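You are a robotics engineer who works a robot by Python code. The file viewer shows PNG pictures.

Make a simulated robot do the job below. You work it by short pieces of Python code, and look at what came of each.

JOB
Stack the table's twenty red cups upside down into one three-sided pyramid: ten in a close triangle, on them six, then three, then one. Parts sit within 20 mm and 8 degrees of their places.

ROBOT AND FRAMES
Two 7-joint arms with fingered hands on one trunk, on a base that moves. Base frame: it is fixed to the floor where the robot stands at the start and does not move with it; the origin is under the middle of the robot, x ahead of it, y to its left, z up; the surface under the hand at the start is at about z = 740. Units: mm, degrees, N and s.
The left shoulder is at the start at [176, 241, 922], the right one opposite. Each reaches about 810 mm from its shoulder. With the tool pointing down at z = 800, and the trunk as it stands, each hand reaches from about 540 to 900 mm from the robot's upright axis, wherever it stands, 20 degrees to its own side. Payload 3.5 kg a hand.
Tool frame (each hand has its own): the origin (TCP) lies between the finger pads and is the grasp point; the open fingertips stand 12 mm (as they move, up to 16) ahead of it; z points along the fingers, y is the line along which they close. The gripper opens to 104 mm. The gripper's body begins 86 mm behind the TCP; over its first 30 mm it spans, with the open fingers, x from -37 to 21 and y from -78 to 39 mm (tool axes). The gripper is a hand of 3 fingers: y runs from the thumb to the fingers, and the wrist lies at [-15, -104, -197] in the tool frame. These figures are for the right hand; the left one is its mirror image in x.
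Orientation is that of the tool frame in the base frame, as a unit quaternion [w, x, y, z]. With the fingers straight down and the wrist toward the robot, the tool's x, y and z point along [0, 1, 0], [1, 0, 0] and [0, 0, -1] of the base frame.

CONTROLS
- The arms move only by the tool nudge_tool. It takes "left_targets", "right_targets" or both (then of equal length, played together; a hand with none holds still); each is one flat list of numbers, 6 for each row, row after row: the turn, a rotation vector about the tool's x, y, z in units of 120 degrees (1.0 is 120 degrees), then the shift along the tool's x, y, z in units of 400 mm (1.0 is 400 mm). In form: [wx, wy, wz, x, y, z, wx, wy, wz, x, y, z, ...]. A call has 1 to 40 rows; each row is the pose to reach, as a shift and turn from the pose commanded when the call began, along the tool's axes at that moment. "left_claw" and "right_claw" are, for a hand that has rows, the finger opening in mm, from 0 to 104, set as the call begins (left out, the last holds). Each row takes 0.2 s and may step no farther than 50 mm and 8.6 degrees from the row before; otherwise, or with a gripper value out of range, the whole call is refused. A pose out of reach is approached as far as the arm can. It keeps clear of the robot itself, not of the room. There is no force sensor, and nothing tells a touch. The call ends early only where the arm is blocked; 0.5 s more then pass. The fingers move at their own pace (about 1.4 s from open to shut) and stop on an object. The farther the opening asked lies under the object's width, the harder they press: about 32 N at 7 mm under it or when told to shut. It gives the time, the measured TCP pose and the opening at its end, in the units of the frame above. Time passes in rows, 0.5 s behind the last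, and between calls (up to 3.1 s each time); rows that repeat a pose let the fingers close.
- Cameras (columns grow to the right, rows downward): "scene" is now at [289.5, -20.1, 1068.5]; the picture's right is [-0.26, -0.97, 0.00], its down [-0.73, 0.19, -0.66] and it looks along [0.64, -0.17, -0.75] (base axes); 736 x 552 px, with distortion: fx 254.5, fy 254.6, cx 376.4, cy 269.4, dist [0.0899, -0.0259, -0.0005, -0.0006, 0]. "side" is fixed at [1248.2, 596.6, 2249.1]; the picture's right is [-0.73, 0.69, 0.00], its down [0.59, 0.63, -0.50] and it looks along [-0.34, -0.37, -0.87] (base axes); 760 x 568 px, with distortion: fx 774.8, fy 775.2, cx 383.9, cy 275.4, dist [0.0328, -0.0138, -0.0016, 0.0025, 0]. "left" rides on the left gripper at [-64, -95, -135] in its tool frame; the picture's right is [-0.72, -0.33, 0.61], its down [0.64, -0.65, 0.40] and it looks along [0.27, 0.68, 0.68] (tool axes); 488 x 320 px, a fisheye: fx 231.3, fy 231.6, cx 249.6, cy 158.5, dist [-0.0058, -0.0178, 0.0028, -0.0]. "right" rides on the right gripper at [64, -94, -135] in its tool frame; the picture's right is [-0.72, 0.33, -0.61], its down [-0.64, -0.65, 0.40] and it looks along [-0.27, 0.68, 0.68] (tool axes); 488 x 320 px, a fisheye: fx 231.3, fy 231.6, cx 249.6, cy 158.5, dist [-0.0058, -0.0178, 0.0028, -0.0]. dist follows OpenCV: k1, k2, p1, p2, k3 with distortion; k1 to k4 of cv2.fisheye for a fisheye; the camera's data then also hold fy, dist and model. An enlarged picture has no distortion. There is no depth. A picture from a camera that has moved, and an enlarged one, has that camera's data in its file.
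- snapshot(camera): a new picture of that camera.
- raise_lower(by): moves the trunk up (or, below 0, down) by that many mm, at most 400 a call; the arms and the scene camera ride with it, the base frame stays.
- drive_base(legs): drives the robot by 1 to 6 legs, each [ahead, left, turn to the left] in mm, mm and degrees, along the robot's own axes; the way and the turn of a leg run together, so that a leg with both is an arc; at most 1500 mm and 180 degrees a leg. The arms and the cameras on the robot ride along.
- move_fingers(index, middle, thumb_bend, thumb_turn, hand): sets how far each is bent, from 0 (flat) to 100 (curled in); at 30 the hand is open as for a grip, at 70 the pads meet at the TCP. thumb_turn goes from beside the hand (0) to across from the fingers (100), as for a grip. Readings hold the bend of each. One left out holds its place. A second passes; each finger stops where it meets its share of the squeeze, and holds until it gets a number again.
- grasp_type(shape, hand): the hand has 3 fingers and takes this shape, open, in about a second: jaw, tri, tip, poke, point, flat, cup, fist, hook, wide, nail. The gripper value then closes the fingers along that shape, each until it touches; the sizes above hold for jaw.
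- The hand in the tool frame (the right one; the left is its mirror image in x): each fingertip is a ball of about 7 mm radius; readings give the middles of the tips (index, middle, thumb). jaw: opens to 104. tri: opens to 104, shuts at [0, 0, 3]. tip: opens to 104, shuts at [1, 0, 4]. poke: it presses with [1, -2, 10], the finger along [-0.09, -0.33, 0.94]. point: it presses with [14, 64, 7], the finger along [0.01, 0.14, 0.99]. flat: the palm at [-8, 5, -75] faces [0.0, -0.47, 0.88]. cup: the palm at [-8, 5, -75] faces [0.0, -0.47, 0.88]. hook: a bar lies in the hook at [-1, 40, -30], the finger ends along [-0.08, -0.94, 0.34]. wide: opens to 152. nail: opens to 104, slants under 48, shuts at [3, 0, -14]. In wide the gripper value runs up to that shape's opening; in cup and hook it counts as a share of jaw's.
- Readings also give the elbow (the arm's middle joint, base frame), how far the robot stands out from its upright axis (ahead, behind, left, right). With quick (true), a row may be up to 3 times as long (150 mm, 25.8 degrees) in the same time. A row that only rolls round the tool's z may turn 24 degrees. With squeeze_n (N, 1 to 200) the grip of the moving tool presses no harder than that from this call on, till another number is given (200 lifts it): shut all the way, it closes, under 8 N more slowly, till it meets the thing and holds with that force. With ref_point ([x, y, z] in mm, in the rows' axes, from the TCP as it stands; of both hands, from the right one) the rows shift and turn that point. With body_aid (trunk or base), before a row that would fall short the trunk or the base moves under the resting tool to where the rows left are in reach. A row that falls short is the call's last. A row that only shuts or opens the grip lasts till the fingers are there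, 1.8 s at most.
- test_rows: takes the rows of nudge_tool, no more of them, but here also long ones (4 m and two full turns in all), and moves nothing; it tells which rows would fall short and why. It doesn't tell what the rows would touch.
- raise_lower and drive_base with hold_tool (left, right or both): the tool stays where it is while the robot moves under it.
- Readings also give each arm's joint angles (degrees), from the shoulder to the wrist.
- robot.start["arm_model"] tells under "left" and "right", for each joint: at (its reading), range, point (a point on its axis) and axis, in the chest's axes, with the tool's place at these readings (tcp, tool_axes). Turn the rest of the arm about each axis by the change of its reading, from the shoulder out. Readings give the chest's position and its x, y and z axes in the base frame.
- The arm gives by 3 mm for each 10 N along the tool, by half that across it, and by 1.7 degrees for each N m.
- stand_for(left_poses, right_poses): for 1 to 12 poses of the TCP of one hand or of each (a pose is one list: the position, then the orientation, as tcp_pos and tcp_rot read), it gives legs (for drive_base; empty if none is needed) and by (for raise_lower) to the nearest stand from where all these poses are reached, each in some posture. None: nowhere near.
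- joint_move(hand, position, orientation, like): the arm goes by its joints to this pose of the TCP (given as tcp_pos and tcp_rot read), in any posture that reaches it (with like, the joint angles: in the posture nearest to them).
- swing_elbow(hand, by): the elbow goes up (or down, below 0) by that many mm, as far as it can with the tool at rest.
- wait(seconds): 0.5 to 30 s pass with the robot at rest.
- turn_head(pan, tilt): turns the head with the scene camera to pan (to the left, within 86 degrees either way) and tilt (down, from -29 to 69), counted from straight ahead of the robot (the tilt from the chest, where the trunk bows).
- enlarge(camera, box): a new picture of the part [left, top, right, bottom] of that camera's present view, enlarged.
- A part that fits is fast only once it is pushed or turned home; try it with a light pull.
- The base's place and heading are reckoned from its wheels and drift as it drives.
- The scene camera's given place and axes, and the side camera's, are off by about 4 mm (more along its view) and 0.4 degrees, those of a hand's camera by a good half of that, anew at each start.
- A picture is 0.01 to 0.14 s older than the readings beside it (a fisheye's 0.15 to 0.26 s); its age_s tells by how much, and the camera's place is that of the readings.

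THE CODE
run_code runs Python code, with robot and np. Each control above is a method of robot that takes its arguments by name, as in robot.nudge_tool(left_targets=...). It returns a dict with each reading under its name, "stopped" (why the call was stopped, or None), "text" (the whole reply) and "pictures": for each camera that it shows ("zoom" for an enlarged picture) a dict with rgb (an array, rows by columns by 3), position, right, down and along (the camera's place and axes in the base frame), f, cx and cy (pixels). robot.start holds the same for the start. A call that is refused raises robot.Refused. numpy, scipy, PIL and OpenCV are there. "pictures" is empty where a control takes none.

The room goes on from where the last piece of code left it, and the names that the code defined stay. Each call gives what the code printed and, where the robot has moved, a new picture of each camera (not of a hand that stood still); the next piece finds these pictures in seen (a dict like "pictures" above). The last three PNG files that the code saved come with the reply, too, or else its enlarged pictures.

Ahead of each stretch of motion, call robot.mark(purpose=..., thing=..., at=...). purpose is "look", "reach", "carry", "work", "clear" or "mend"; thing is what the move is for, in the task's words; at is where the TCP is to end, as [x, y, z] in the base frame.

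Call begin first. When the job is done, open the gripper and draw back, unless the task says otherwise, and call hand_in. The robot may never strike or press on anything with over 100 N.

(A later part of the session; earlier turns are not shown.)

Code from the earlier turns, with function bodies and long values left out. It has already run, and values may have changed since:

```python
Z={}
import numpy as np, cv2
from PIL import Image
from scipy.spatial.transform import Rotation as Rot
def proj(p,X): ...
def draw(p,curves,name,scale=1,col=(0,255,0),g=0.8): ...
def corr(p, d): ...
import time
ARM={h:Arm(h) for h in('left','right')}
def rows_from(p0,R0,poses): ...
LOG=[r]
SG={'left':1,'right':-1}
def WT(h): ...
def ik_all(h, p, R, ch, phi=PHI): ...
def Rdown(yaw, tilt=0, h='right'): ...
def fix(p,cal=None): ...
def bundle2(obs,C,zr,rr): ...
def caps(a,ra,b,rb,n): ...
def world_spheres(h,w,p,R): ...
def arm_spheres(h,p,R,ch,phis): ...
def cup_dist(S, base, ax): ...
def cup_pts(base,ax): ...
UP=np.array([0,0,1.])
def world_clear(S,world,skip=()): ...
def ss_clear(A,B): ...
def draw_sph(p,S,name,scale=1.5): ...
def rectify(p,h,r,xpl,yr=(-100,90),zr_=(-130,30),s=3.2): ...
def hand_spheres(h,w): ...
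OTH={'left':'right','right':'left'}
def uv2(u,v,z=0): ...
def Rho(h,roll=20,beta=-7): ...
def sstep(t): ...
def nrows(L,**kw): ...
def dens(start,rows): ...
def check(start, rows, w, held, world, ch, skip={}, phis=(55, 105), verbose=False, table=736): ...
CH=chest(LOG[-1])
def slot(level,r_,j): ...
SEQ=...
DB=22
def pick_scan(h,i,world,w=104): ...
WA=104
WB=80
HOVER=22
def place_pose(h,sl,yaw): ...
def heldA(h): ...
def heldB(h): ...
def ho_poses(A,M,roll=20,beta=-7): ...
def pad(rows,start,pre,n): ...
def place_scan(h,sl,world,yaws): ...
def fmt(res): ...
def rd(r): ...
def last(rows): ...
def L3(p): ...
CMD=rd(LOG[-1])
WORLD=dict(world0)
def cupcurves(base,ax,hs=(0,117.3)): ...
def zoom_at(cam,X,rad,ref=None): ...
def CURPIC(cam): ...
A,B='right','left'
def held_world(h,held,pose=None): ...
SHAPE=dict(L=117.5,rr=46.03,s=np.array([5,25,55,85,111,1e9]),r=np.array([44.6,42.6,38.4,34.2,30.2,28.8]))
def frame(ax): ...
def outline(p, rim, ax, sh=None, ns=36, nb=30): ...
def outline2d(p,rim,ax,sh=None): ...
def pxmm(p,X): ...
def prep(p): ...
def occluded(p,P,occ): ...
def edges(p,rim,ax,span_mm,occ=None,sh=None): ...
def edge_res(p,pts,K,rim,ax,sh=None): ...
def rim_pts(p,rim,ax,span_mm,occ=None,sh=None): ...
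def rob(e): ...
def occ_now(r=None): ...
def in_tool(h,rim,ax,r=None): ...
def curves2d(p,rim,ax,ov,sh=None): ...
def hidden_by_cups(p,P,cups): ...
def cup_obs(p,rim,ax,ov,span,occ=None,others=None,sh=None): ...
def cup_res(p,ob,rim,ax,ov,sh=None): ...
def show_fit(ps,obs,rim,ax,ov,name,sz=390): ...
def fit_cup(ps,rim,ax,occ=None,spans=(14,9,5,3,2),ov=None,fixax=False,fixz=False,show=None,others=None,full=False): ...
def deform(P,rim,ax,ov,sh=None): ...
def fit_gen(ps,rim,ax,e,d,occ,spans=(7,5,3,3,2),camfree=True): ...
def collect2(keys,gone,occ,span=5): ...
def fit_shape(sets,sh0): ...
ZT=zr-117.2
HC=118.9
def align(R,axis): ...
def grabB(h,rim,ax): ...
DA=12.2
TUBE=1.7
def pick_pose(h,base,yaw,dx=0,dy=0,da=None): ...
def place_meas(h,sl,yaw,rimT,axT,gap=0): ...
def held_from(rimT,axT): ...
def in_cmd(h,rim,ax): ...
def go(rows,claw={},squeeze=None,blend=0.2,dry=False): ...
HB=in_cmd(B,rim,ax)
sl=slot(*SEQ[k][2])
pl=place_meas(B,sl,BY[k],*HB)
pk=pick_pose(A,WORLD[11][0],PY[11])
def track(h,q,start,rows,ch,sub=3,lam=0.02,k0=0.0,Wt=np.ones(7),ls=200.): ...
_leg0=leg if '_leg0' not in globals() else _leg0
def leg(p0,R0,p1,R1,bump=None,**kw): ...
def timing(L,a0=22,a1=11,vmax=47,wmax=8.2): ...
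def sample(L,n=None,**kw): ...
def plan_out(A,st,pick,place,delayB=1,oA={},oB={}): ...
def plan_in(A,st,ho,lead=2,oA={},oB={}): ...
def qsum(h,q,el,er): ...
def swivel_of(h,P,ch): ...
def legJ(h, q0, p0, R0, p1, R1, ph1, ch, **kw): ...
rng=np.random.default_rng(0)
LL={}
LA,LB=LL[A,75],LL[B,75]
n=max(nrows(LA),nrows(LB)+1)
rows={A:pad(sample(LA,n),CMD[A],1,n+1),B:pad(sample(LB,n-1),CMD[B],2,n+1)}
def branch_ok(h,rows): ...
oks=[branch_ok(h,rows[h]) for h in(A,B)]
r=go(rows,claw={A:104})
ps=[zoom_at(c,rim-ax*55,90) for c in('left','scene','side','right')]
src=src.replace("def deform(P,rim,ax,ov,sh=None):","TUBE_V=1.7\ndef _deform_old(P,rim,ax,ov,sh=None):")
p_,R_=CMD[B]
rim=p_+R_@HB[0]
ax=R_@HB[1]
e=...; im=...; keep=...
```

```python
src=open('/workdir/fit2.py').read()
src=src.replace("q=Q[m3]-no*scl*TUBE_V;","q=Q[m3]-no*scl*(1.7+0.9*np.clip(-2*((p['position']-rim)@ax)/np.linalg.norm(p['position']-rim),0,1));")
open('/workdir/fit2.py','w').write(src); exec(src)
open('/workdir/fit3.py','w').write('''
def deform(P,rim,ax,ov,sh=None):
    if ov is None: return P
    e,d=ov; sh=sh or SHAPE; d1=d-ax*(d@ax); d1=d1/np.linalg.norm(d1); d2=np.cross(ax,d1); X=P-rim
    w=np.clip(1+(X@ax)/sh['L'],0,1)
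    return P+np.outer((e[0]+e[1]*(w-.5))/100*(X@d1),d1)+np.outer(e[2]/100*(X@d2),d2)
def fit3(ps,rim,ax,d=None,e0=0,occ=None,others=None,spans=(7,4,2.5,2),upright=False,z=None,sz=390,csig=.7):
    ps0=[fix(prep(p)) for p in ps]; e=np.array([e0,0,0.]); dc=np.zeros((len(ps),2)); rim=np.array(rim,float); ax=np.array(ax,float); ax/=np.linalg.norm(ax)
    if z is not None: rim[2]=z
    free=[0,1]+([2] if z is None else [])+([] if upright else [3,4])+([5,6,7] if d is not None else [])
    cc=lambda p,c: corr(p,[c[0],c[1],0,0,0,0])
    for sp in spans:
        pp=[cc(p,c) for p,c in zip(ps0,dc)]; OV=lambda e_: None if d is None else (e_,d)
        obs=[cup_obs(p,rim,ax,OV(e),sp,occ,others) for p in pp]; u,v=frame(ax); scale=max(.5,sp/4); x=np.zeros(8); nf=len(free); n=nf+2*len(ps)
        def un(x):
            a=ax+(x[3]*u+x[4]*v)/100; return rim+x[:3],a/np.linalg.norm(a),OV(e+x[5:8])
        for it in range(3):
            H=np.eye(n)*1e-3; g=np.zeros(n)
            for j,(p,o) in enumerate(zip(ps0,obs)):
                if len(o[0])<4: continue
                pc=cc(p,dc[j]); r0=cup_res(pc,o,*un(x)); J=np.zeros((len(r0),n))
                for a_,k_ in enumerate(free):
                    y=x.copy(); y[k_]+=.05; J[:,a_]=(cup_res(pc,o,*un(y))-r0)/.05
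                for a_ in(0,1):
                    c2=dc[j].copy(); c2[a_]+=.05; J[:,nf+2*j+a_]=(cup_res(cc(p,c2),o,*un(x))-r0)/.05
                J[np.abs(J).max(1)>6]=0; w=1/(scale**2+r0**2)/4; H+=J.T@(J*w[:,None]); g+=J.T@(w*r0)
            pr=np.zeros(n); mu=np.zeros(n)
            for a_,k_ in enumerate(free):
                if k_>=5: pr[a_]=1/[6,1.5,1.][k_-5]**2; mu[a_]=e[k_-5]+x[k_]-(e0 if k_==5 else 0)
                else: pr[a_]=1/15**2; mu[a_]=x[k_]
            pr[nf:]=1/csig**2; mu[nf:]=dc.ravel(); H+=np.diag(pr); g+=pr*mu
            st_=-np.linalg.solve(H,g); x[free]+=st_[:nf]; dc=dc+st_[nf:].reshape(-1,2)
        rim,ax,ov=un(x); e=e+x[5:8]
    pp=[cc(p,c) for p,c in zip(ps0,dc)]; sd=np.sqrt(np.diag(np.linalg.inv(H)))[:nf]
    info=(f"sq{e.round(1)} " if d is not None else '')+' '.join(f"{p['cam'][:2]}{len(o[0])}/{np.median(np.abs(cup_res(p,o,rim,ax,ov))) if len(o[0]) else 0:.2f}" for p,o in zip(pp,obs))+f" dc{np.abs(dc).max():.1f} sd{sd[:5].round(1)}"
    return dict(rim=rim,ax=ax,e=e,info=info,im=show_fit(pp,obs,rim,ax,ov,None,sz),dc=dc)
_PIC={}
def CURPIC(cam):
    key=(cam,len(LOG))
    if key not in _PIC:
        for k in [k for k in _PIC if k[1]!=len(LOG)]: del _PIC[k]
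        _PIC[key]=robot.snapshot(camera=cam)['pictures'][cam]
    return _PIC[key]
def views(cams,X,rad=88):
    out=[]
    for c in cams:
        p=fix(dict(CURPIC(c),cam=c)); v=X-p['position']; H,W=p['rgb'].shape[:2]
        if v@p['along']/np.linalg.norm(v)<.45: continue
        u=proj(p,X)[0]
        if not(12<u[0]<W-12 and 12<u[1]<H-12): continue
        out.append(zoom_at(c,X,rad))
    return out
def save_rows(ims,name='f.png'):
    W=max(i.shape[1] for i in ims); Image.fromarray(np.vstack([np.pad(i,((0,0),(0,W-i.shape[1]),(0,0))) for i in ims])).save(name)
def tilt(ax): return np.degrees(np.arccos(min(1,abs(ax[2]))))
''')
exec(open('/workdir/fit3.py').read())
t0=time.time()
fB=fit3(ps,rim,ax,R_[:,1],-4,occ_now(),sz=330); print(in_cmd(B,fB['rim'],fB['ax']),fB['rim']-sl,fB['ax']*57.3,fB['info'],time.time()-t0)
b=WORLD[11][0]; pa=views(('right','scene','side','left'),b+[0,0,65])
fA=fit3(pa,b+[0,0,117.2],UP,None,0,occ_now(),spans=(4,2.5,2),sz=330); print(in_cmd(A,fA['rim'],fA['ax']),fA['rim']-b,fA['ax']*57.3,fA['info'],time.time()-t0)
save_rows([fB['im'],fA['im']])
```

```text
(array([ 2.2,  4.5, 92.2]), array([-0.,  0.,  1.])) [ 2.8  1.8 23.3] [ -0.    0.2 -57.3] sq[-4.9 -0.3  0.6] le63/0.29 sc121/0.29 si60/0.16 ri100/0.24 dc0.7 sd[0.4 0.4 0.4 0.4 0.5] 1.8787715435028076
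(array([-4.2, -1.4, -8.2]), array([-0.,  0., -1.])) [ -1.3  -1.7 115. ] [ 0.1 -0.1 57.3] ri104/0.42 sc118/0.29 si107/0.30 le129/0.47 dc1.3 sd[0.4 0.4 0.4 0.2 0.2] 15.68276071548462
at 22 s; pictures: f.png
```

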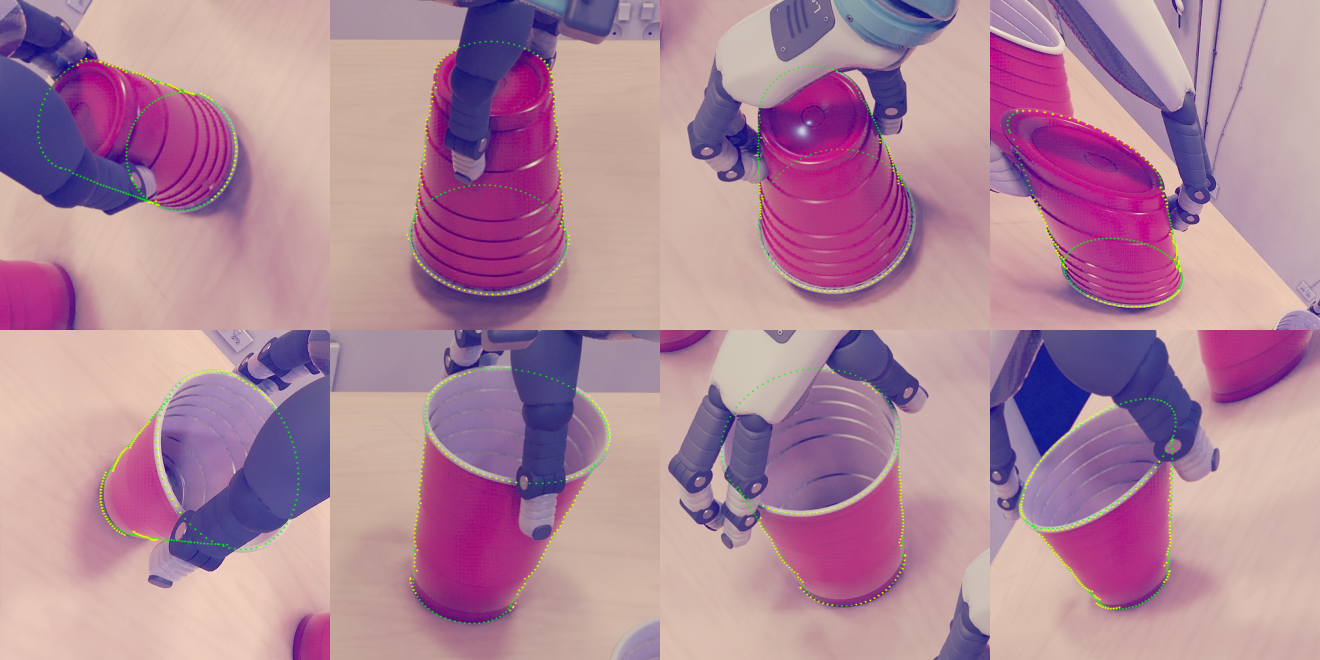

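```python
open('/workdir/cyc2.py','w').write('''
ROLL=-50; SQ=3.5
def lerp_rows(a,b,fr):
    rv=Rot.from_matrix(a[1].T@b[1]).as_rotvec(); return [(a[0]+(b[0]-a[0])*f,a[1]@Rot.from_rotvec(rv*f).as_matrix()) for f in fr]
def down_rows(h,sl,f,gap=-0.5):
    rimT,axT=in_cmd(h,f['rim'],f['ax']); R0=CMD[h][1]; a=R0@axT; v=np.cross(a,-UP)
    R=Rot.from_rotvec(v/(np.linalg.norm(v)+1e-12)*np.arctan2(np.linalg.norm(v),a@-UP)).as_matrix()@R0
    rim0=CMD[h][0]+R0@rimT; rim1=sl+[0,0,TUBE+gap]; rv=Rot.from_matrix(R@R0.T).as_rotvec(); out=[]
    n=4 if tilt(a)<7 else 5
    for fl,fz in ([(.6,.25),(1,.62),(1,.89),(1,1)] if n==4 else [(.35,.1),(.7,.3),(1,.62),(1,.89),(1,1)]):
        Rr=Rot.from_rotvec(rv*fl).as_matrix()@R0; c=rim0+(rim1-rim0)*[fl,fl,fz]; out.append((c-Rr@rimT,Rr))
    return out
def seat_rows(h,f,n,tol=1.2,dx=0):
    t,_=in_cmd(h,f['rim'],f['ax']); d=t-[2.2*SG[h]+dx,0,-10.5]
    if np.linalg.norm(d)<tol: d*=0
    return [(CMD[h][0]+CMD[h][1]@d,CMD[h][1])]*n
def qnow(h): return LOG[-1][h+'_joint angles']
def emu(rows): return ' | '.join(qsum(h,*track(h,qnow(h),CMD[h],rows[h],CH)) for h in rows)
''')
exec(open('/workdir/cyc2.py').read())
rb_=down_rows(B,sl,fB); rows={B:rb_,A:seat_rows(A,fA,len(rb_))}
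robot.mark(purpose='carry',thing='red cup',at=L3(rb_[-1][0]))
r=go(rows,claw={A:0},squeeze=SQ,blend=0); print(r['left_fingertips'],r['right_fingertips'])
WORLD['p0']=(sl+[0,0,HC],-UP); cupA=WORLD.pop(11)
for M_ in (uv2(350,-80,1022),uv2(370,-80,1030)):
    ho=ho_poses(A,M_,ROLL); rows=plan_in(A,CMD,ho)
    print(len(rows[A]),fmt(check(CMD,rows,{A:97,B:WB},{A:heldA(A)},WORLD,CH,skip={B:('p0',)},phis=(65,95)))); print(emu(rows))
pa=views(('right','scene','side'),b+[0,0,65])
fA=fit3(pa,fA['rim'],UP,CMD[A][1][:,1],-2,occ_now(),spans=(4,2.5,2),sz=330); print(in_cmd(A,fA['rim'],fA['ax']),fA['rim']-b,fA['ax']*57.3,fA['info'])
pb=views(('left','scene','side','right'),sl+[0,0,60])
fB=fit3(pb,sl+[0,0,1.7],-UP,CMD[B][1][:,1],-4,occ_now(),spans=(4,2.5,2),sz=330); print(in_cmd(B,fB['rim'],fB['ax']),fB['rim']-sl,fB['ax']*57.3,fB['info'])
save_rows([fB['im'],fA['im']])
```

```text
t 23.7 None l dp[1.3 1.2 2.6] dw[ 0.2 -0.3 -0.1] w58.9 phi90 | r dp[-1.  -1.8  0.1] dw[ 0.  -0.1  0. ] w89.6 phi80
[[-5.9, 36.5, 3.7], [10.8, 34.9, 4.4], [0.1, -37.9, 2.8]] [[6.2, 52.8, 4.2], [-10.5, 48.2, 3.8], [0.4, -59.6, 2.2]]
19 rjoint:27@17.0/351 ljoint:19@1.0/566 cupX:15@14.0
r q[68, 52, -56, 117, 84, -43, 124] m27 step9 q6max-43 elz1029 err0 | l q[76, 51, -66, 118, 80, -38, 131] m19 step10 q6max-37 elz1050 err0
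19 rjoint:32@17.0/371 ljoint:19@1.0/566 cupX:16@14.0
r q[70, 49, -55, 113, 87, -45, 120] m31 step9 q6max-45 elz1030 err0 | l q[78, 49, -66, 113, 84, -39, 127] m19 step9 q6max-39 elz1053 err0
(array([ -5.8,  -0.8, -12.3]), array([-0., -0., -1.])) [ -2.1  -5.2 116.8] [-0.1 -0.2 57.3] sq[ 0.7 -1.2  0.2] ri102/0.23 sc116/0.32 si106/0.20 dc1.6 sd[0.5 0.5 0.6 0.2 0.2]
(array([ 3. ,  4.7, 92.6]), array([-0.,  0.,  1.])) [0.5 0.7 0.8] [ -0.    0.4 -57.3] sq[-5.  -0.1  0.5] le63/0.25 sc125/0.35 si62/0.13 ri100/0.17 dc1.3 sd[0.4 0.4 0.5 0.3 0.4]
at 24 s; pictures: scene, right, left, side, f.png
```

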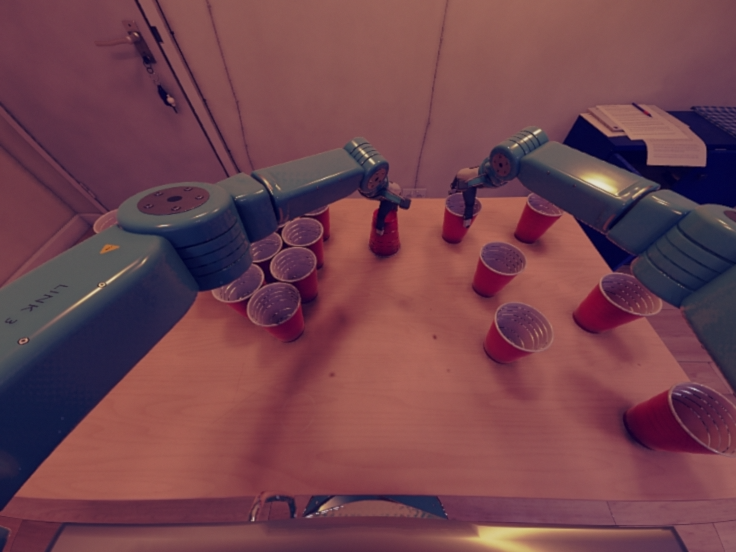

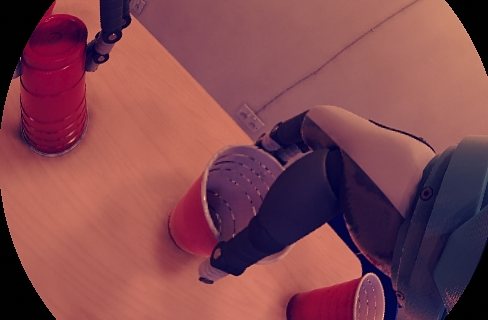

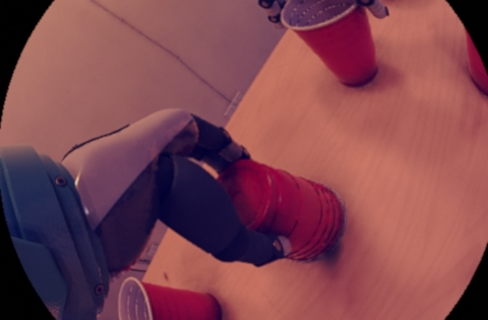

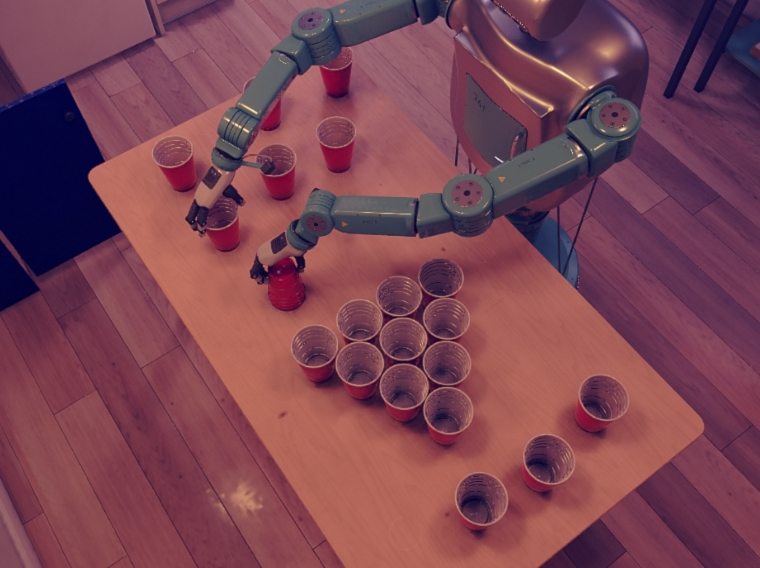

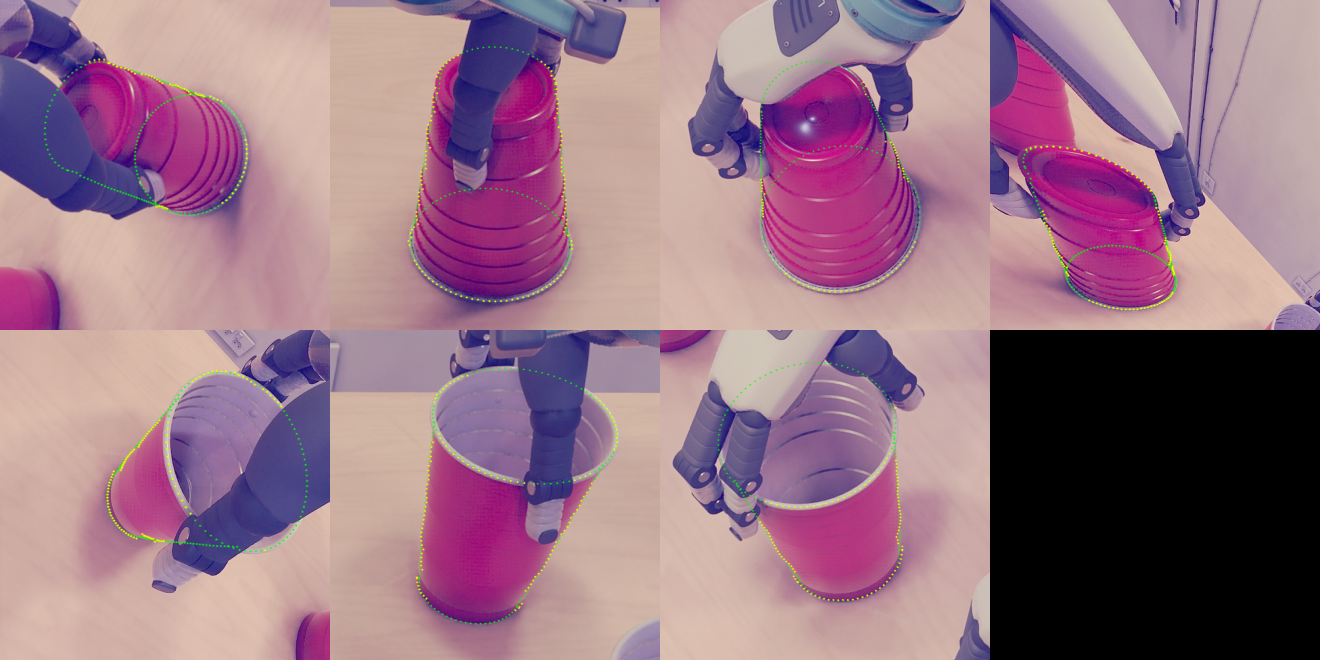

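```python
open('/workdir/cyc3.py','w').write('''
def ho_meas(A,M,rimT,axT,roll=None,beta=-7):
    B=OTH[A]; roll=ROLL if roll is None else roll; RA=Rho(A,roll,beta); RB=Rho(B,roll,beta); ax=RA@axT; rim=M+ax*58.6
    RB=align(RB,ax); base=rim-ax*SHAPE['L']
    return {A:(rim-RA@rimT,RA),B:(base-RB@[1.6*SG[B],0,-DB],RB)}
def others_of(skip=()): return [v for k,v in WORLD.items() if k not in skip]
def meas_placed(key,cams=('scene','side','left','right'),extra=None,sz=300,free=True):
    b,ax=WORLD[key]; rim=b+ax*SHAPE['L']; occ=occ_now() if extra is None else np.vstack([occ_now(),extra])
    pp=[p for p in views(cams,b+ax*60) if np.linalg.norm(p['position']-b)<1900]
    f=fit3(pp,rim,ax,None,0,occ,others_of((key,)),spans=(5,3,2),sz=sz,upright=not free)
    return f
def cupocc(rim,ax): return caps(rim-ax*8,49,rim-ax*100,33,6)
''')
exec(open('/workdir/cyc3.py').read())
M1=uv2(365,-80,1025)
HA=in_cmd(A,fA['rim'],fA['ax']); HA=(HA[0]+[0,0,1.5],HA[1])
ho=ho_meas(A,M1,*HA); rows=plan_in(A,CMD,ho)
print(len(rows[A]),fmt(check(CMD,rows,{A:97,B:WB},{A:held_from(*HA)},WORLD,CH,skip={B:('p0',)},phis=(65,95)))); print(emu(rows))
robot.mark(purpose='carry',thing='red cup',at=L3(ho[A][0]))
r=go(rows,claw={B:WB}); print(r['left_fingertips'],r['right_fingertips'],r['left_joint angles'],r['right_joint angles'])
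p_,R_=CMD[A]; rim=p_+R_@HA[0]; ax=R_@HA[1]
pa=views(('right','scene','side','left'),rim-ax*55)
fA=fit3(pa,rim,ax,R_[:,1],-6,occ_now(),spans=(12,7,4,2.5,2),sz=330); t=in_cmd(A,fA['rim'],fA['ax']); print(t[0],t[1]*57.3,fA['info'])
tB=grabB(B,fA['rim'],fA['ax']); print('B corr',CMD[B][1].T@(tB[0]-CMD[B][0]),Rot.from_matrix(CMD[B][1].T@tB[1]).as_rotvec(degrees=True))
fP=meas_placed('p0',('scene','side'),cupocc(fA['rim'],fA['ax']),330); print(fP['rim']-sl,fP['ax']*57.3,fP['info'])
save_rows([fA['im'],fP['im']])
```

```text
19 rjoint:31@19.0/370 ljoint:19@1.0/566 cupX:17@14.0
r q[69, 49, -55, 113, 87, -44, 120] m31 step9 q6max-44 elz1029 err0 | l q[77, 50, -66, 114, 84, -38, 127] m19 step9 q6max-38 elz1051 err0
t 28.1 None l dp[-1.3  0.6  0.3] dw[ 0.2  0.  -0.2] w82.3 phi78 | r dp[-0.9 -2.2 -0.6] dw[0.2 0.3 0.3] w86.4 phi68
[[-6.3, 47.3, 3.8], [11.5, 47.6, 4.4], [0.3, -47.7, 3.1]] [[5.7, 48.8, 3.8], [-10.7, 45.9, 4.4], [0.3, -55.7, 3.1]] [80.9, 50.6, -70.7, 114.0, 85.1, -36.0, 127.4] [68.7, 49.5, -54.5, 112.6, 87.4, -44.8, 119.7]
[ -7.   -0.1 -13.1] [ -0.1  -0.2 -57.3] sq[-4.   0.  -0.9] ri100/0.59 sc112/0.46 si113/0.47 le64/0.33 dc1.1 sd[0.4 0.5 0.5 0.3 0.3]
B corr [1.5 1.  2.8] [ 0.1 -0.3 -0. ]
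[-1.9 -0.2  1.9] [ -0.1   0.3 -57.3] sc90/0.29 si133/0.23 dc0.4 sd[0.6 0.6 1.  0.3 0.4]
at 28 s; pictures: scene, right, left, side, f.png
```

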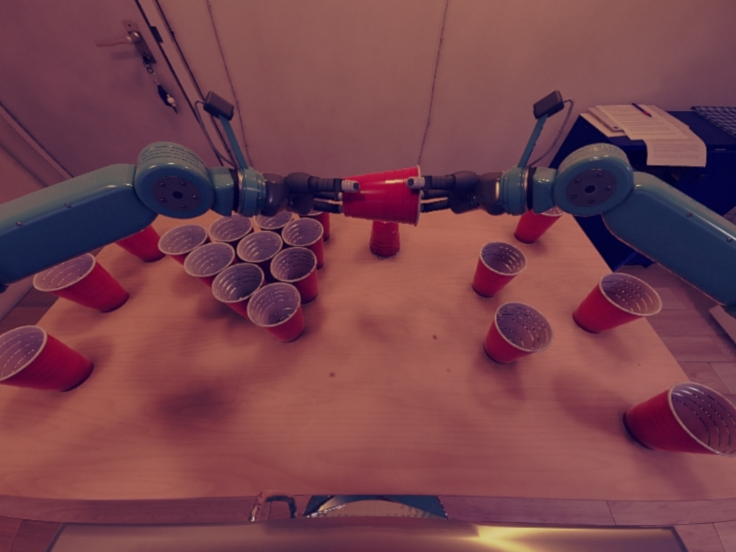

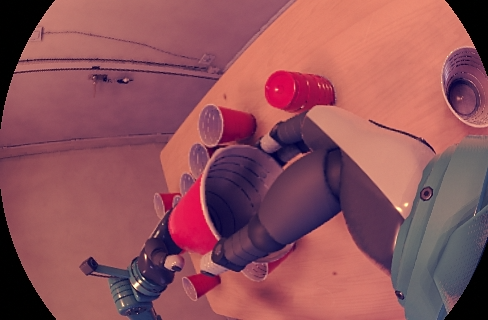

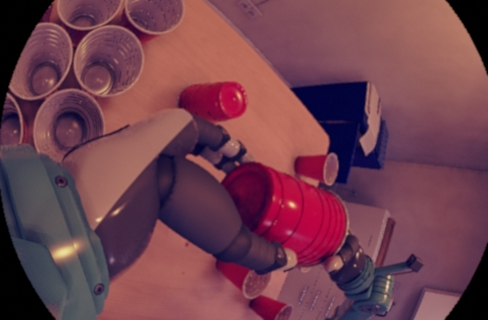

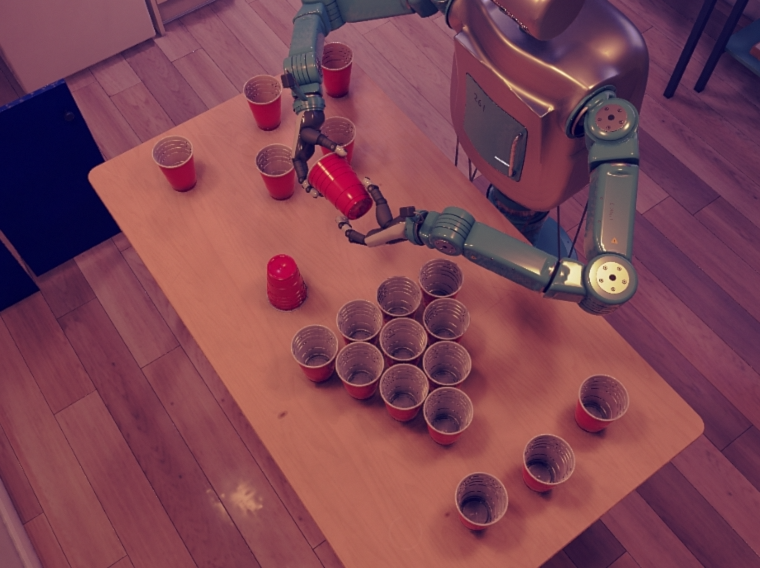

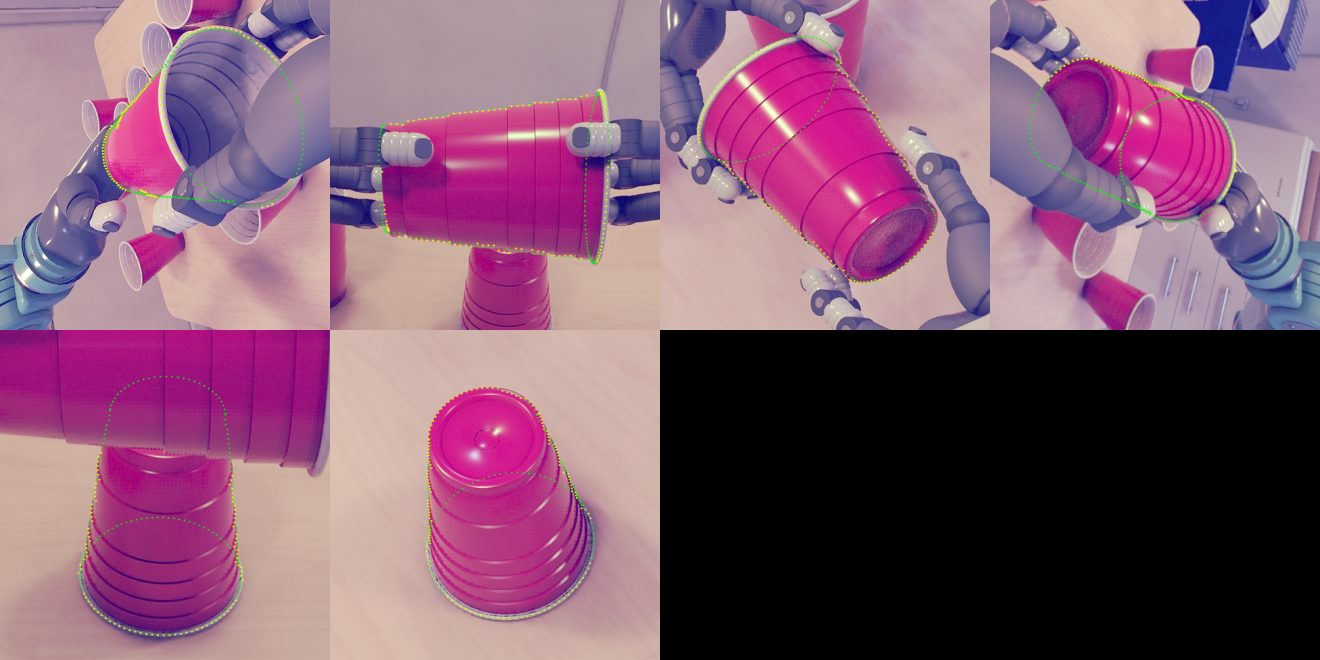

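```python
open('/workdir/cyc4.py','w').write('''
AX0=4.3
def pick_pose(h,base,yaw,dx=0,dy=0,da=None):
    R=Rdown(yaw); return base+[0,0,HC-(da or DA)]-R@[AX0*SG[h]+dx,dy-.5,0],R
def seat_rows(h,f,n,tol=2.6,dx=0):
    t,_=in_cmd(h,f['rim'],f['ax']); d=t-[AX0*SG[h]+dx,-.5,-10.5]; d=d*(np.abs(d)>[3.5,3,1.8])
    return [(CMD[h][0]+CMD[h][1]@d,CMD[h][1])]*n
S_=dict()
ALLC=('right','left','scene','side')
def slot_adj(sl):
    # nominal place, pushed just clear of the neighbours that already stand on this level
    nb=[b[:2] for k,(b,ax) in WORLD.items() if ax[2]<0 and abs(b[2]-HC-sl[2])<20]; x=sl[:2].copy()
    for it in range(30):
        for c in nb:
            d=np.linalg.norm(x-c)
            if d<97.8: x=c+(x-c)/d*97.8
    return np.r_[x,sl[2]]
def limits(res,lim=5,ign=()):
    bad={k:v for k,v in res.items() if v[0]<(3 if 'joint' in k else lim) and k not in ign}
    assert not bad,bad
def take(A):
    B=OTH[A]; f=S_['fA']; tB=grabB(B,f['rim'],f['ax']); d=CMD[B][1].T@(tB[0]-CMD[B][0]); w=Rot.from_matrix(CMD[B][1].T@tB[1]).as_rotvec(degrees=True)
    assert np.linalg.norm(d)<20 and np.linalg.norm(w)<12,(d,w)
    robot.mark(purpose='reach',thing='red cup (take it by its base)',at=L3(tB[0]))
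    if np.linalg.norm(d)>7 or np.linalg.norm(w)>4: go({B:lerp_rows(CMD[B],tB,[.6,1])}); rows=[CMD[B]]*2
    elif (np.abs(d)>[2.5,2.5,4]).any() or np.linalg.norm(w)>2.5: rows=[tB]*4
    else: rows=[CMD[B]]*2
    r=go({B:rows},claw={B:0},squeeze=SQ,blend=0)
    assert 54<r[B+'_width']<68,r[B+'_width']
    S_['HB']=in_cmd(B,f['rim'],f['ax'])
def out(A,key,sl,yawB,nxt=None,pk=None,oA={},oB={},delayB=1,wA=104,ign=(),dry=False,HBp=None):
    B=OTH[A]; HB=HBp or S_['HB']; sl=slot_adj(sl); pl=place_meas(B,sl,yawB,*HB)
    rows=plan_out(A,CMD,pk,pl,delayB,oA,oB); res=check(CMD,rows,{A:WA,B:62},{B:held_from(*HB)},WORLD,CH,skip={A:(nxt,)},phis=(60,90))
    print('OUT',len(rows[A]),fmt(res)); print(emu(rows))
    if dry: return rows
    limits(res,ign=ign)
    robot.mark(purpose='carry',thing='red cup',at=L3(pl[0]))
    r=go(rows,claw={A:wA},squeeze=SQ); assert 54<r[B+'_width']<68
    S_.update(key=key,sl=sl,nxt=nxt); return meas_hover(A)
def meas_hover(A):
    B=OTH[A]; HB=S_['HB']; sl=S_['sl']; nxt=S_['nxt']; p_,R_=CMD[B]; rim=p_+R_@HB[0]; ax=R_@HB[1]; occ=occ_now()
    f=S_['fB']=fit3(views(ALLC,rim-ax*55),rim,ax,R_[:,1],-4,occ,others_of(),spans=(9,5,3,2),sz=300); ims=[f['im']]
    print('hover',f['rim']-sl,f['ax'][:2]*57.3,'inhand',in_cmd(B,f['rim'],f['ax'])[0],f['info'])
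    if nxt is not None:
        b=WORLD[nxt][0]; g=S_['fA']=fit3(views((A,'scene','side'),b+[0,0,65]),b+[0,0,117.2],UP,None,0,np.vstack([occ,cupocc(f['rim'],f['ax'])]),others_of((nxt,)),spans=(5,3,2),sz=300); ims.append(g['im'])
        print('pick',in_cmd(A,g['rim'],g['ax'])[0],g['rim']-b,g['ax'][:2]*57.3,LOG[-1][A+'_width'],g['info'])
    S_['ims']=ims; save_rows(ims)
def down(A,gap=-0.3,seat=True):
    B=OTH[A]; f=S_['fB']; sl=S_['sl']; nxt=S_['nxt']
    assert np.linalg.norm(f['rim']-sl-[0,0,HOVER+TUBE])<12 and tilt(f['ax'])<9
    rb_=down_rows(B,sl,f,gap); rows={B:rb_}
    if nxt is not None: rows[A]=seat_rows(A,S_['fA'],len(rb_)) if seat else [CMD[A]]*len(rb_)
    robot.mark(purpose='carry',thing='red cup',at=L3(rb_[-1][0]))
    r=go(rows,claw={A:0} if nxt is not None else {},squeeze=SQ,blend=0)
    WORLD[S_['key']]=(sl+[0,0,HC],-UP)
    if nxt is not None:
        assert 80<r[A+'_width']<101,r[A+'_width']
        meas_grip(A)
def meas_grip(A):
    nxt=S_['nxt']; b=WORLD.pop(nxt)[0]
    g=S_['fA']=fit3(views((A,'scene','side'),b+[0,0,65]),S_['fA']['rim'],UP,CMD[A][1][:,1],-1,occ_now(),others_of(),spans=(5,3,2),sz=300)
    S_['HA']=in_cmd(A,g['rim'],g['ax']); print('grip',S_['HA'][0],S_['HA'][1][:2]*57.3,LOG[-1][A+'_fingertips'],g['info'])
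def inn(A,M,oA={},oB={},lead=2,roll=None,ign=(),dry=False,check_key=True):
    B=OTH[A]; HA=S_['HA']; key=S_['key']; assert -17<HA[0][2]<-6.5 and tilt(HA[1])<6,HA
    ho=ho_meas(A,M,*HA,roll); rows=plan_in(A,CMD,ho,lead,oA,oB)
    res=check(CMD,rows,{A:97,B:WB},{A:held_from(*HA)},WORLD,CH,skip={B:(key,)},phis=(60,90)); print('IN',len(rows[A]),fmt(res)); print(emu(rows))
    if dry: return rows
    limits(res,ign=ign)
    robot.mark(purpose='carry',thing='red cup',at=L3(ho[A][0]))
    r=go(rows,claw={B:WB},squeeze=SQ); assert 78<r[A+'_width']<101
    meas_meet(A,check_key)
def meas_meet(A,check_key=True):
    B=OTH[A]; HA=S_['HA']; key=S_['key']; p_,R_=CMD[A]; rim=p_+R_@HA[0]; ax=R_@HA[1]
    f=S_['fA']=fit3(views(ALLC,rim-ax*55),rim,ax,R_[:,1],-4,occ_now(),spans=(12,7,4,2.5,2),sz=300); t=in_cmd(A,f['rim'],f['ax']); tB=grabB(B,f['rim'],f['ax'])
    print('meet',t[0],t[1][:2]*57.3,'Bcorr',CMD[B][1].T@(tB[0]-CMD[B][0]),f['info']); ims=[f['im']]
    if check_key:
        g=meas_placed(key,ALLC,cupocc(f['rim'],f['ax'])); print('placed',key,g['rim']-S_['sl'],g['ax'][:2]*57.3,g['info']); ims.append(g['im'])
        c=g['rim']-g['ax']*40; S_['placed']=(np.linalg.norm(c[:2]-S_['sl'][:2]),tilt(g['ax']))
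        if S_['placed'][0]<8: WORLD[key]=(np.r_[c[:2],WORLD[key][0][2]],-UP)
    save_rows(ims,'g.png')
''')
exec(open('/workdir/cyc4.py').read())
S_['fA']=fA; S_['key']='p0'; S_['sl']=sl
g=meas_placed('p0',ALLC,cupocc(fA['rim'],fA['ax'])); print(g['rim']-sl,g['ax']*57.3,g['info']); WORLD['p0']=(np.r_[g['rim'][:2],ZT+HC],-UP)
take(A)
out(A,'p1',slot(*SEQ[1][2]),-25,12,pick_pose(A,WORLD[12][0],-25))
```

```text
[-1.9 -0.9  2.7] [ -0.1   0.  -57.3] ri90/0.27 le92/0.45 sc88/0.27 si132/0.28 dc1.1 sd[0.4 0.4 0.6 0.3 0.3]
t 29.9 None l dp[-0.8  0.8 -0. ] dw[ 0.2 -0.  -0.1] w60.6 phi78 | r dp[-1.  -2.1 -0.3] dw[0.3 0.1 0.2] w88.4 phi68
OUT 20 rjoint:31@0.5/370 ljoint:30@2.0/365 lhand:24@20.0/p0 cupX:33@4.0 lcup:12@18.0/p0
r q[86, 36, -72, 40, 60, -52, 26] m31 step7 q6max-45 elz1028 err0 | l q[97, 20, -97, 89, 53, -61, 63] m30 step7 q6max-36 elz1063 err0
t 35.2 None l dp[0.5 3.  0.7] dw[ 0.1 -0.1  0.1] w58.7 phi93 | r dp[-1.4  0.5 -0.2] dw[ 0.2  0.1 -0.2] w98.9 phi79
hover [-0.1  5.4 20.6] [-0.3  0.3] inhand [  6.9  -1.3 101.3] sq[-3.4 -0.6  0.5] le71/0.27 sc103/0.30 si72/0.22 dc0.6 sd[0.5 0.5 0.8 0.5 0.6]
pick [-6.5 -2.  -9.1] [ -2.6  -1.3 115.8] [ 0.1 -0.3] 98.9 ri106/0.30 sc134/0.36 si113/0.22 dc0.7 sd[0.5 0.5 0.6 0.2 0.2]
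at 35 s; pictures: scene, right, left, side, f.png
```

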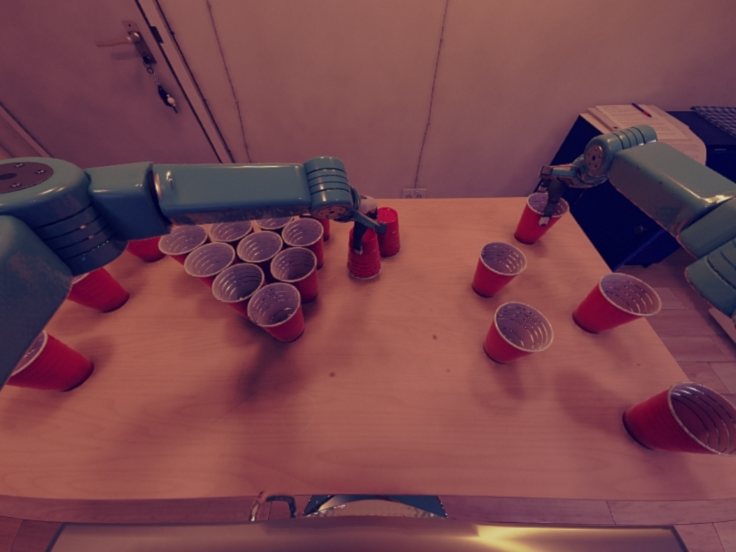

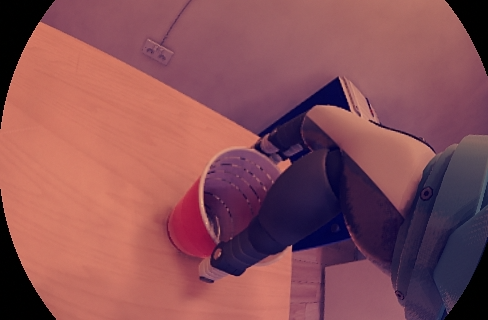

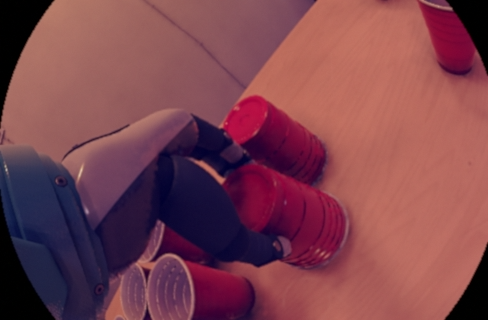

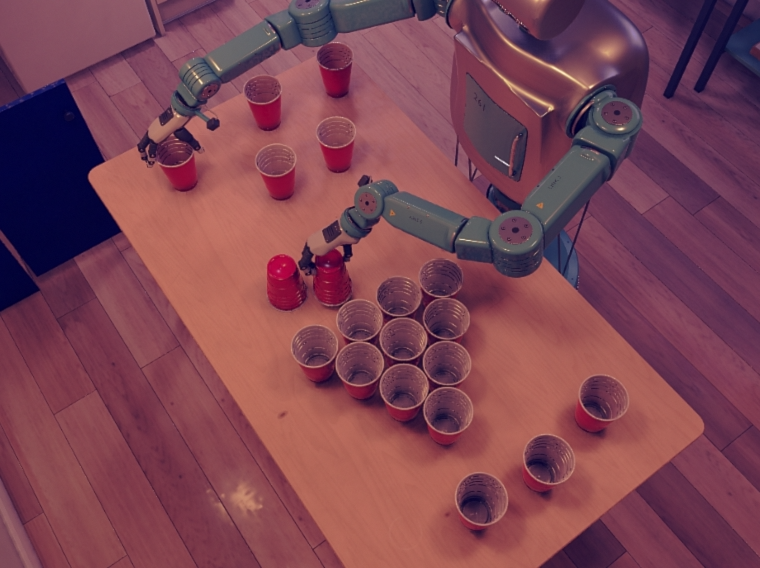

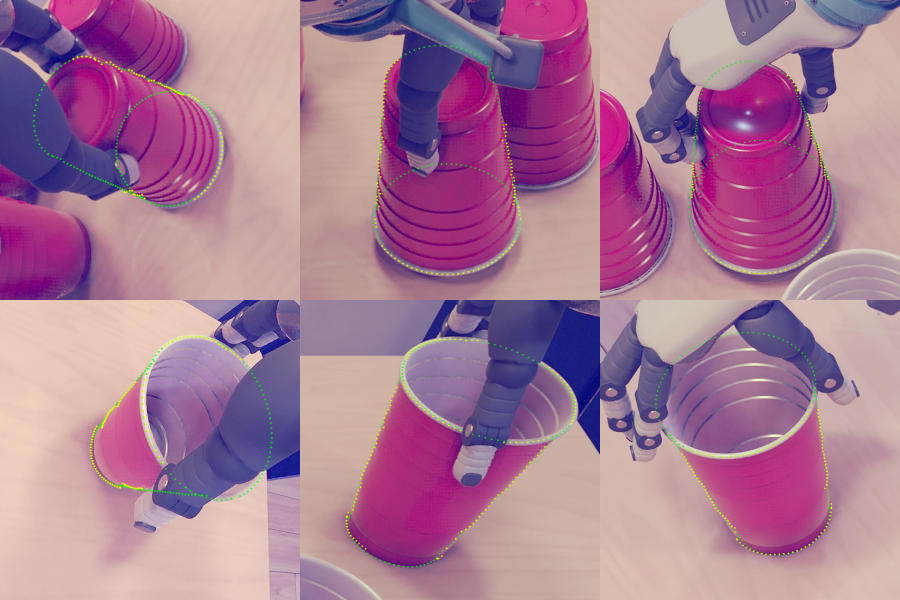

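```python
print([(x['t'],x['right_width'],x['right_fingertips'],x['right_bend']) for x in LOG[-1:]],LOG[-1]['left_fingertips'])
DB=25
down(A)
inn(A,M1)
```

```text
[(35.2, 98.9, [[5.5, 57.7, 3.8], [-10.8, 59.5, 4.6], [-0.5, -60.4, 1.7]], [30.0, 30.0, 33.0, 98.0])] [[-5.9, 34.7, 4.5], [11.0, 35.4, 4.9], [-0.2, -37.4, 3.1]]
t 36.5 None l dp[1.  1.2 0.1] dw[-0.2  0.2 -0. ] w58.4 phi93 | r dp[-1.1  0.3  0.1] dw[ 0.3 -0.1 -0.2] w88.9 phi79
grip [-7.  -2.7 -9.3] [-0.2  0.5] [[5.6, 55.3, 3.4], [-11.0, 44.5, 3.5], [0.2, -54.9, 3.0]] sq[-1.5 -1.1  0.1] ri105/0.32 sc137/0.37 si114/0.20 dc1.3 sd[0.5 0.6 0.6 0.3 0.2]
IN 18 rjoint:32@18.0/372 ljoint:30@17.0/363 lhand:10@1.0/p0 cupX:17@14.5 rcup:35@7.0/13
r q[66, 48, -51, 112, 86, -47, 119] m32 step8 q6max-47 elz1018 err0 | l q[81, 50, -71, 114, 83, -36, 130] m30 step9 q6max-36 elz1063 err0
t 40.6 None l dp[ 0.8 -0.7 -0.8] dw[-0.3 -0.1  0.2] w82.7 phi77 | r dp[-0.7  1.  -0.4] dw[0.1 0.2 0.2] w88.3 phi67
meet [-7.6 -1.3 -8.2] [1.6 1.8] Bcorr [ 3.6 -1.  -1.3] sq[-4.4 -0.3 -0.1] ri96/0.32 le46/0.54 sc105/0.28 si93/0.29 dc1.3 sd[0.5 0.4 0.6 0.3 0.3]
placed p1 [-0.7  0.6  9.2] [ 0.1 -0.3] ri0/0.00 le0/0.00 sc15/1.24 si67/0.72 dc0.4 sd[1.  1.1 1.7 0.6 1.5]
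at 41 s; pictures: scene, right, left, side, g.png
```

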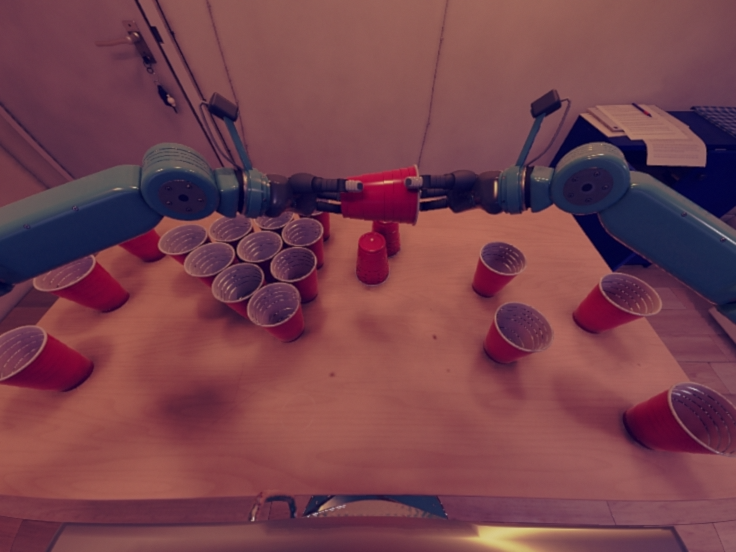

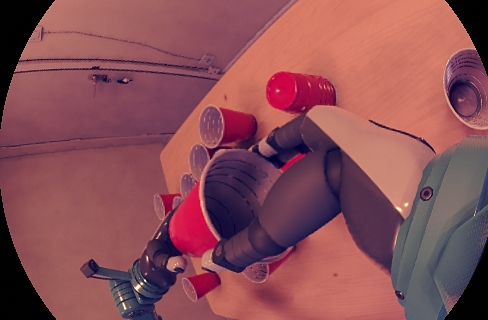

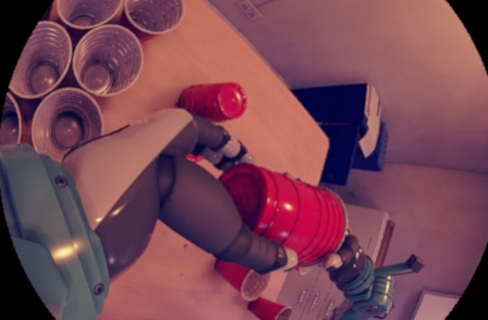

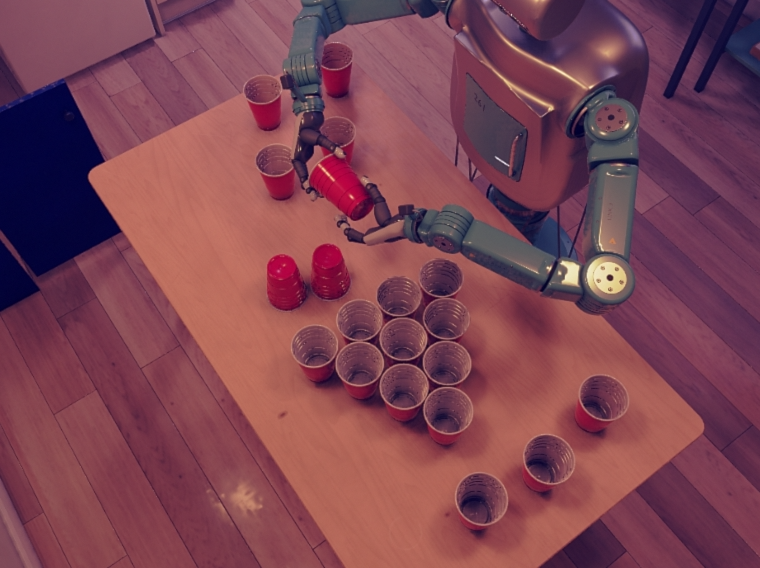

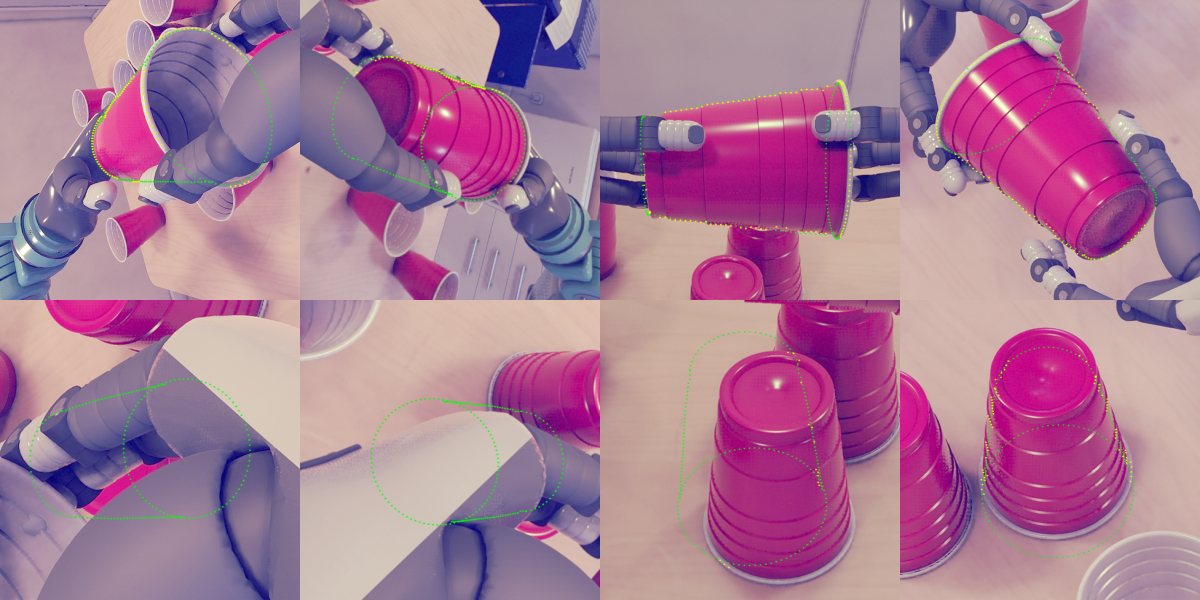

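```python
sl=S_['sl']; occ=np.vstack([occ_now(),cupocc(S_['fA']['rim'],S_['fA']['ax'])])
pp=views(('scene','side'),sl+[-15,-15,60],100)
g=fit3(pp,sl+[-14,-16,1.7],-UP,None,0,occ,others_of(('p1',)),spans=(14,9,5,3,2),sz=400); print(g['rim']-sl,g['ax']*57.3,g['info'],sl)
g0=meas_placed('p0',ALLC,occ[-6:],400); print(g0['rim']-WORLD['p0'][0],g0['info']); save_rows([g['im'],g0['im']])
st=rd(LOG[-2]); rows=plan_in(A,st,CMD)
for j,(p,R) in enumerate(dens(st[B],rows[B])[:16]):
    S=world_spheres(B,80,p,R); d=cup_dist(S,sl+[0,0,HC],-UP); print((j+1)/2,(p-st[B][0]).round(0),round(np.degrees(Rot.from_matrix(st[B][1].T@R).magnitude())),d.min().round(1),d.argmin())
print(LOG[-2]['left_fingertips'],LOG[-2]['left_width'])
```

```text
[-10.5 -14.2   2.3] [  0.2  -0.2 -57.3] sc121/0.22 si137/0.42 dc0.4 sd[0.6 0.6 0.8 0.3 0.4] [ 765.7 -103.3  737.9]
[  -1.    -0.1 -115.5] ri90/0.22 le58/0.45 sc47/0.28 si127/0.31 dc1.8 sd[0.5 0.4 0.6 0.3 0.3]
0.5 [0. 0. 0.] 0 7.7 18
1.0 [0. 0. 0.] 0 7.7 18
1.5 [0. 0. 7.] 0 8.9 18
2.0 [ 0.  0. 14.] 0 10.1 18
2.5 [-0.  0. 26.] 2 13.2 18
3.0 [-0.  1. 39.] 3 19.2 9
3.5 [-2.  3. 47.] 7 22.8 9
4.0 [-3.  5. 55.] 11 27.4 9
4.5 [-5.  7. 62.] 15 31.3 9
5.0 [-7. 10. 68.] 19 35.6 9
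5.5 [-9. 13. 75.] 23 39.6 9
6.0 [-11.  15.  81.] 27 43.8 9
6.5 [-13.  18.  87.] 31 47.7 9
7.0 [-15.  21.  93.] 35 51.7 9
7.5 [-17.  24.  98.] 39 55.5 9
8.0 [-20.  26. 104.] 43 59.3 9
[[-5.9, 34.7, 4.5], [11.0, 35.4, 4.9], [-0.7, -38.4, 2.9]] 58.4
at 41 s; pictures: f.png
```

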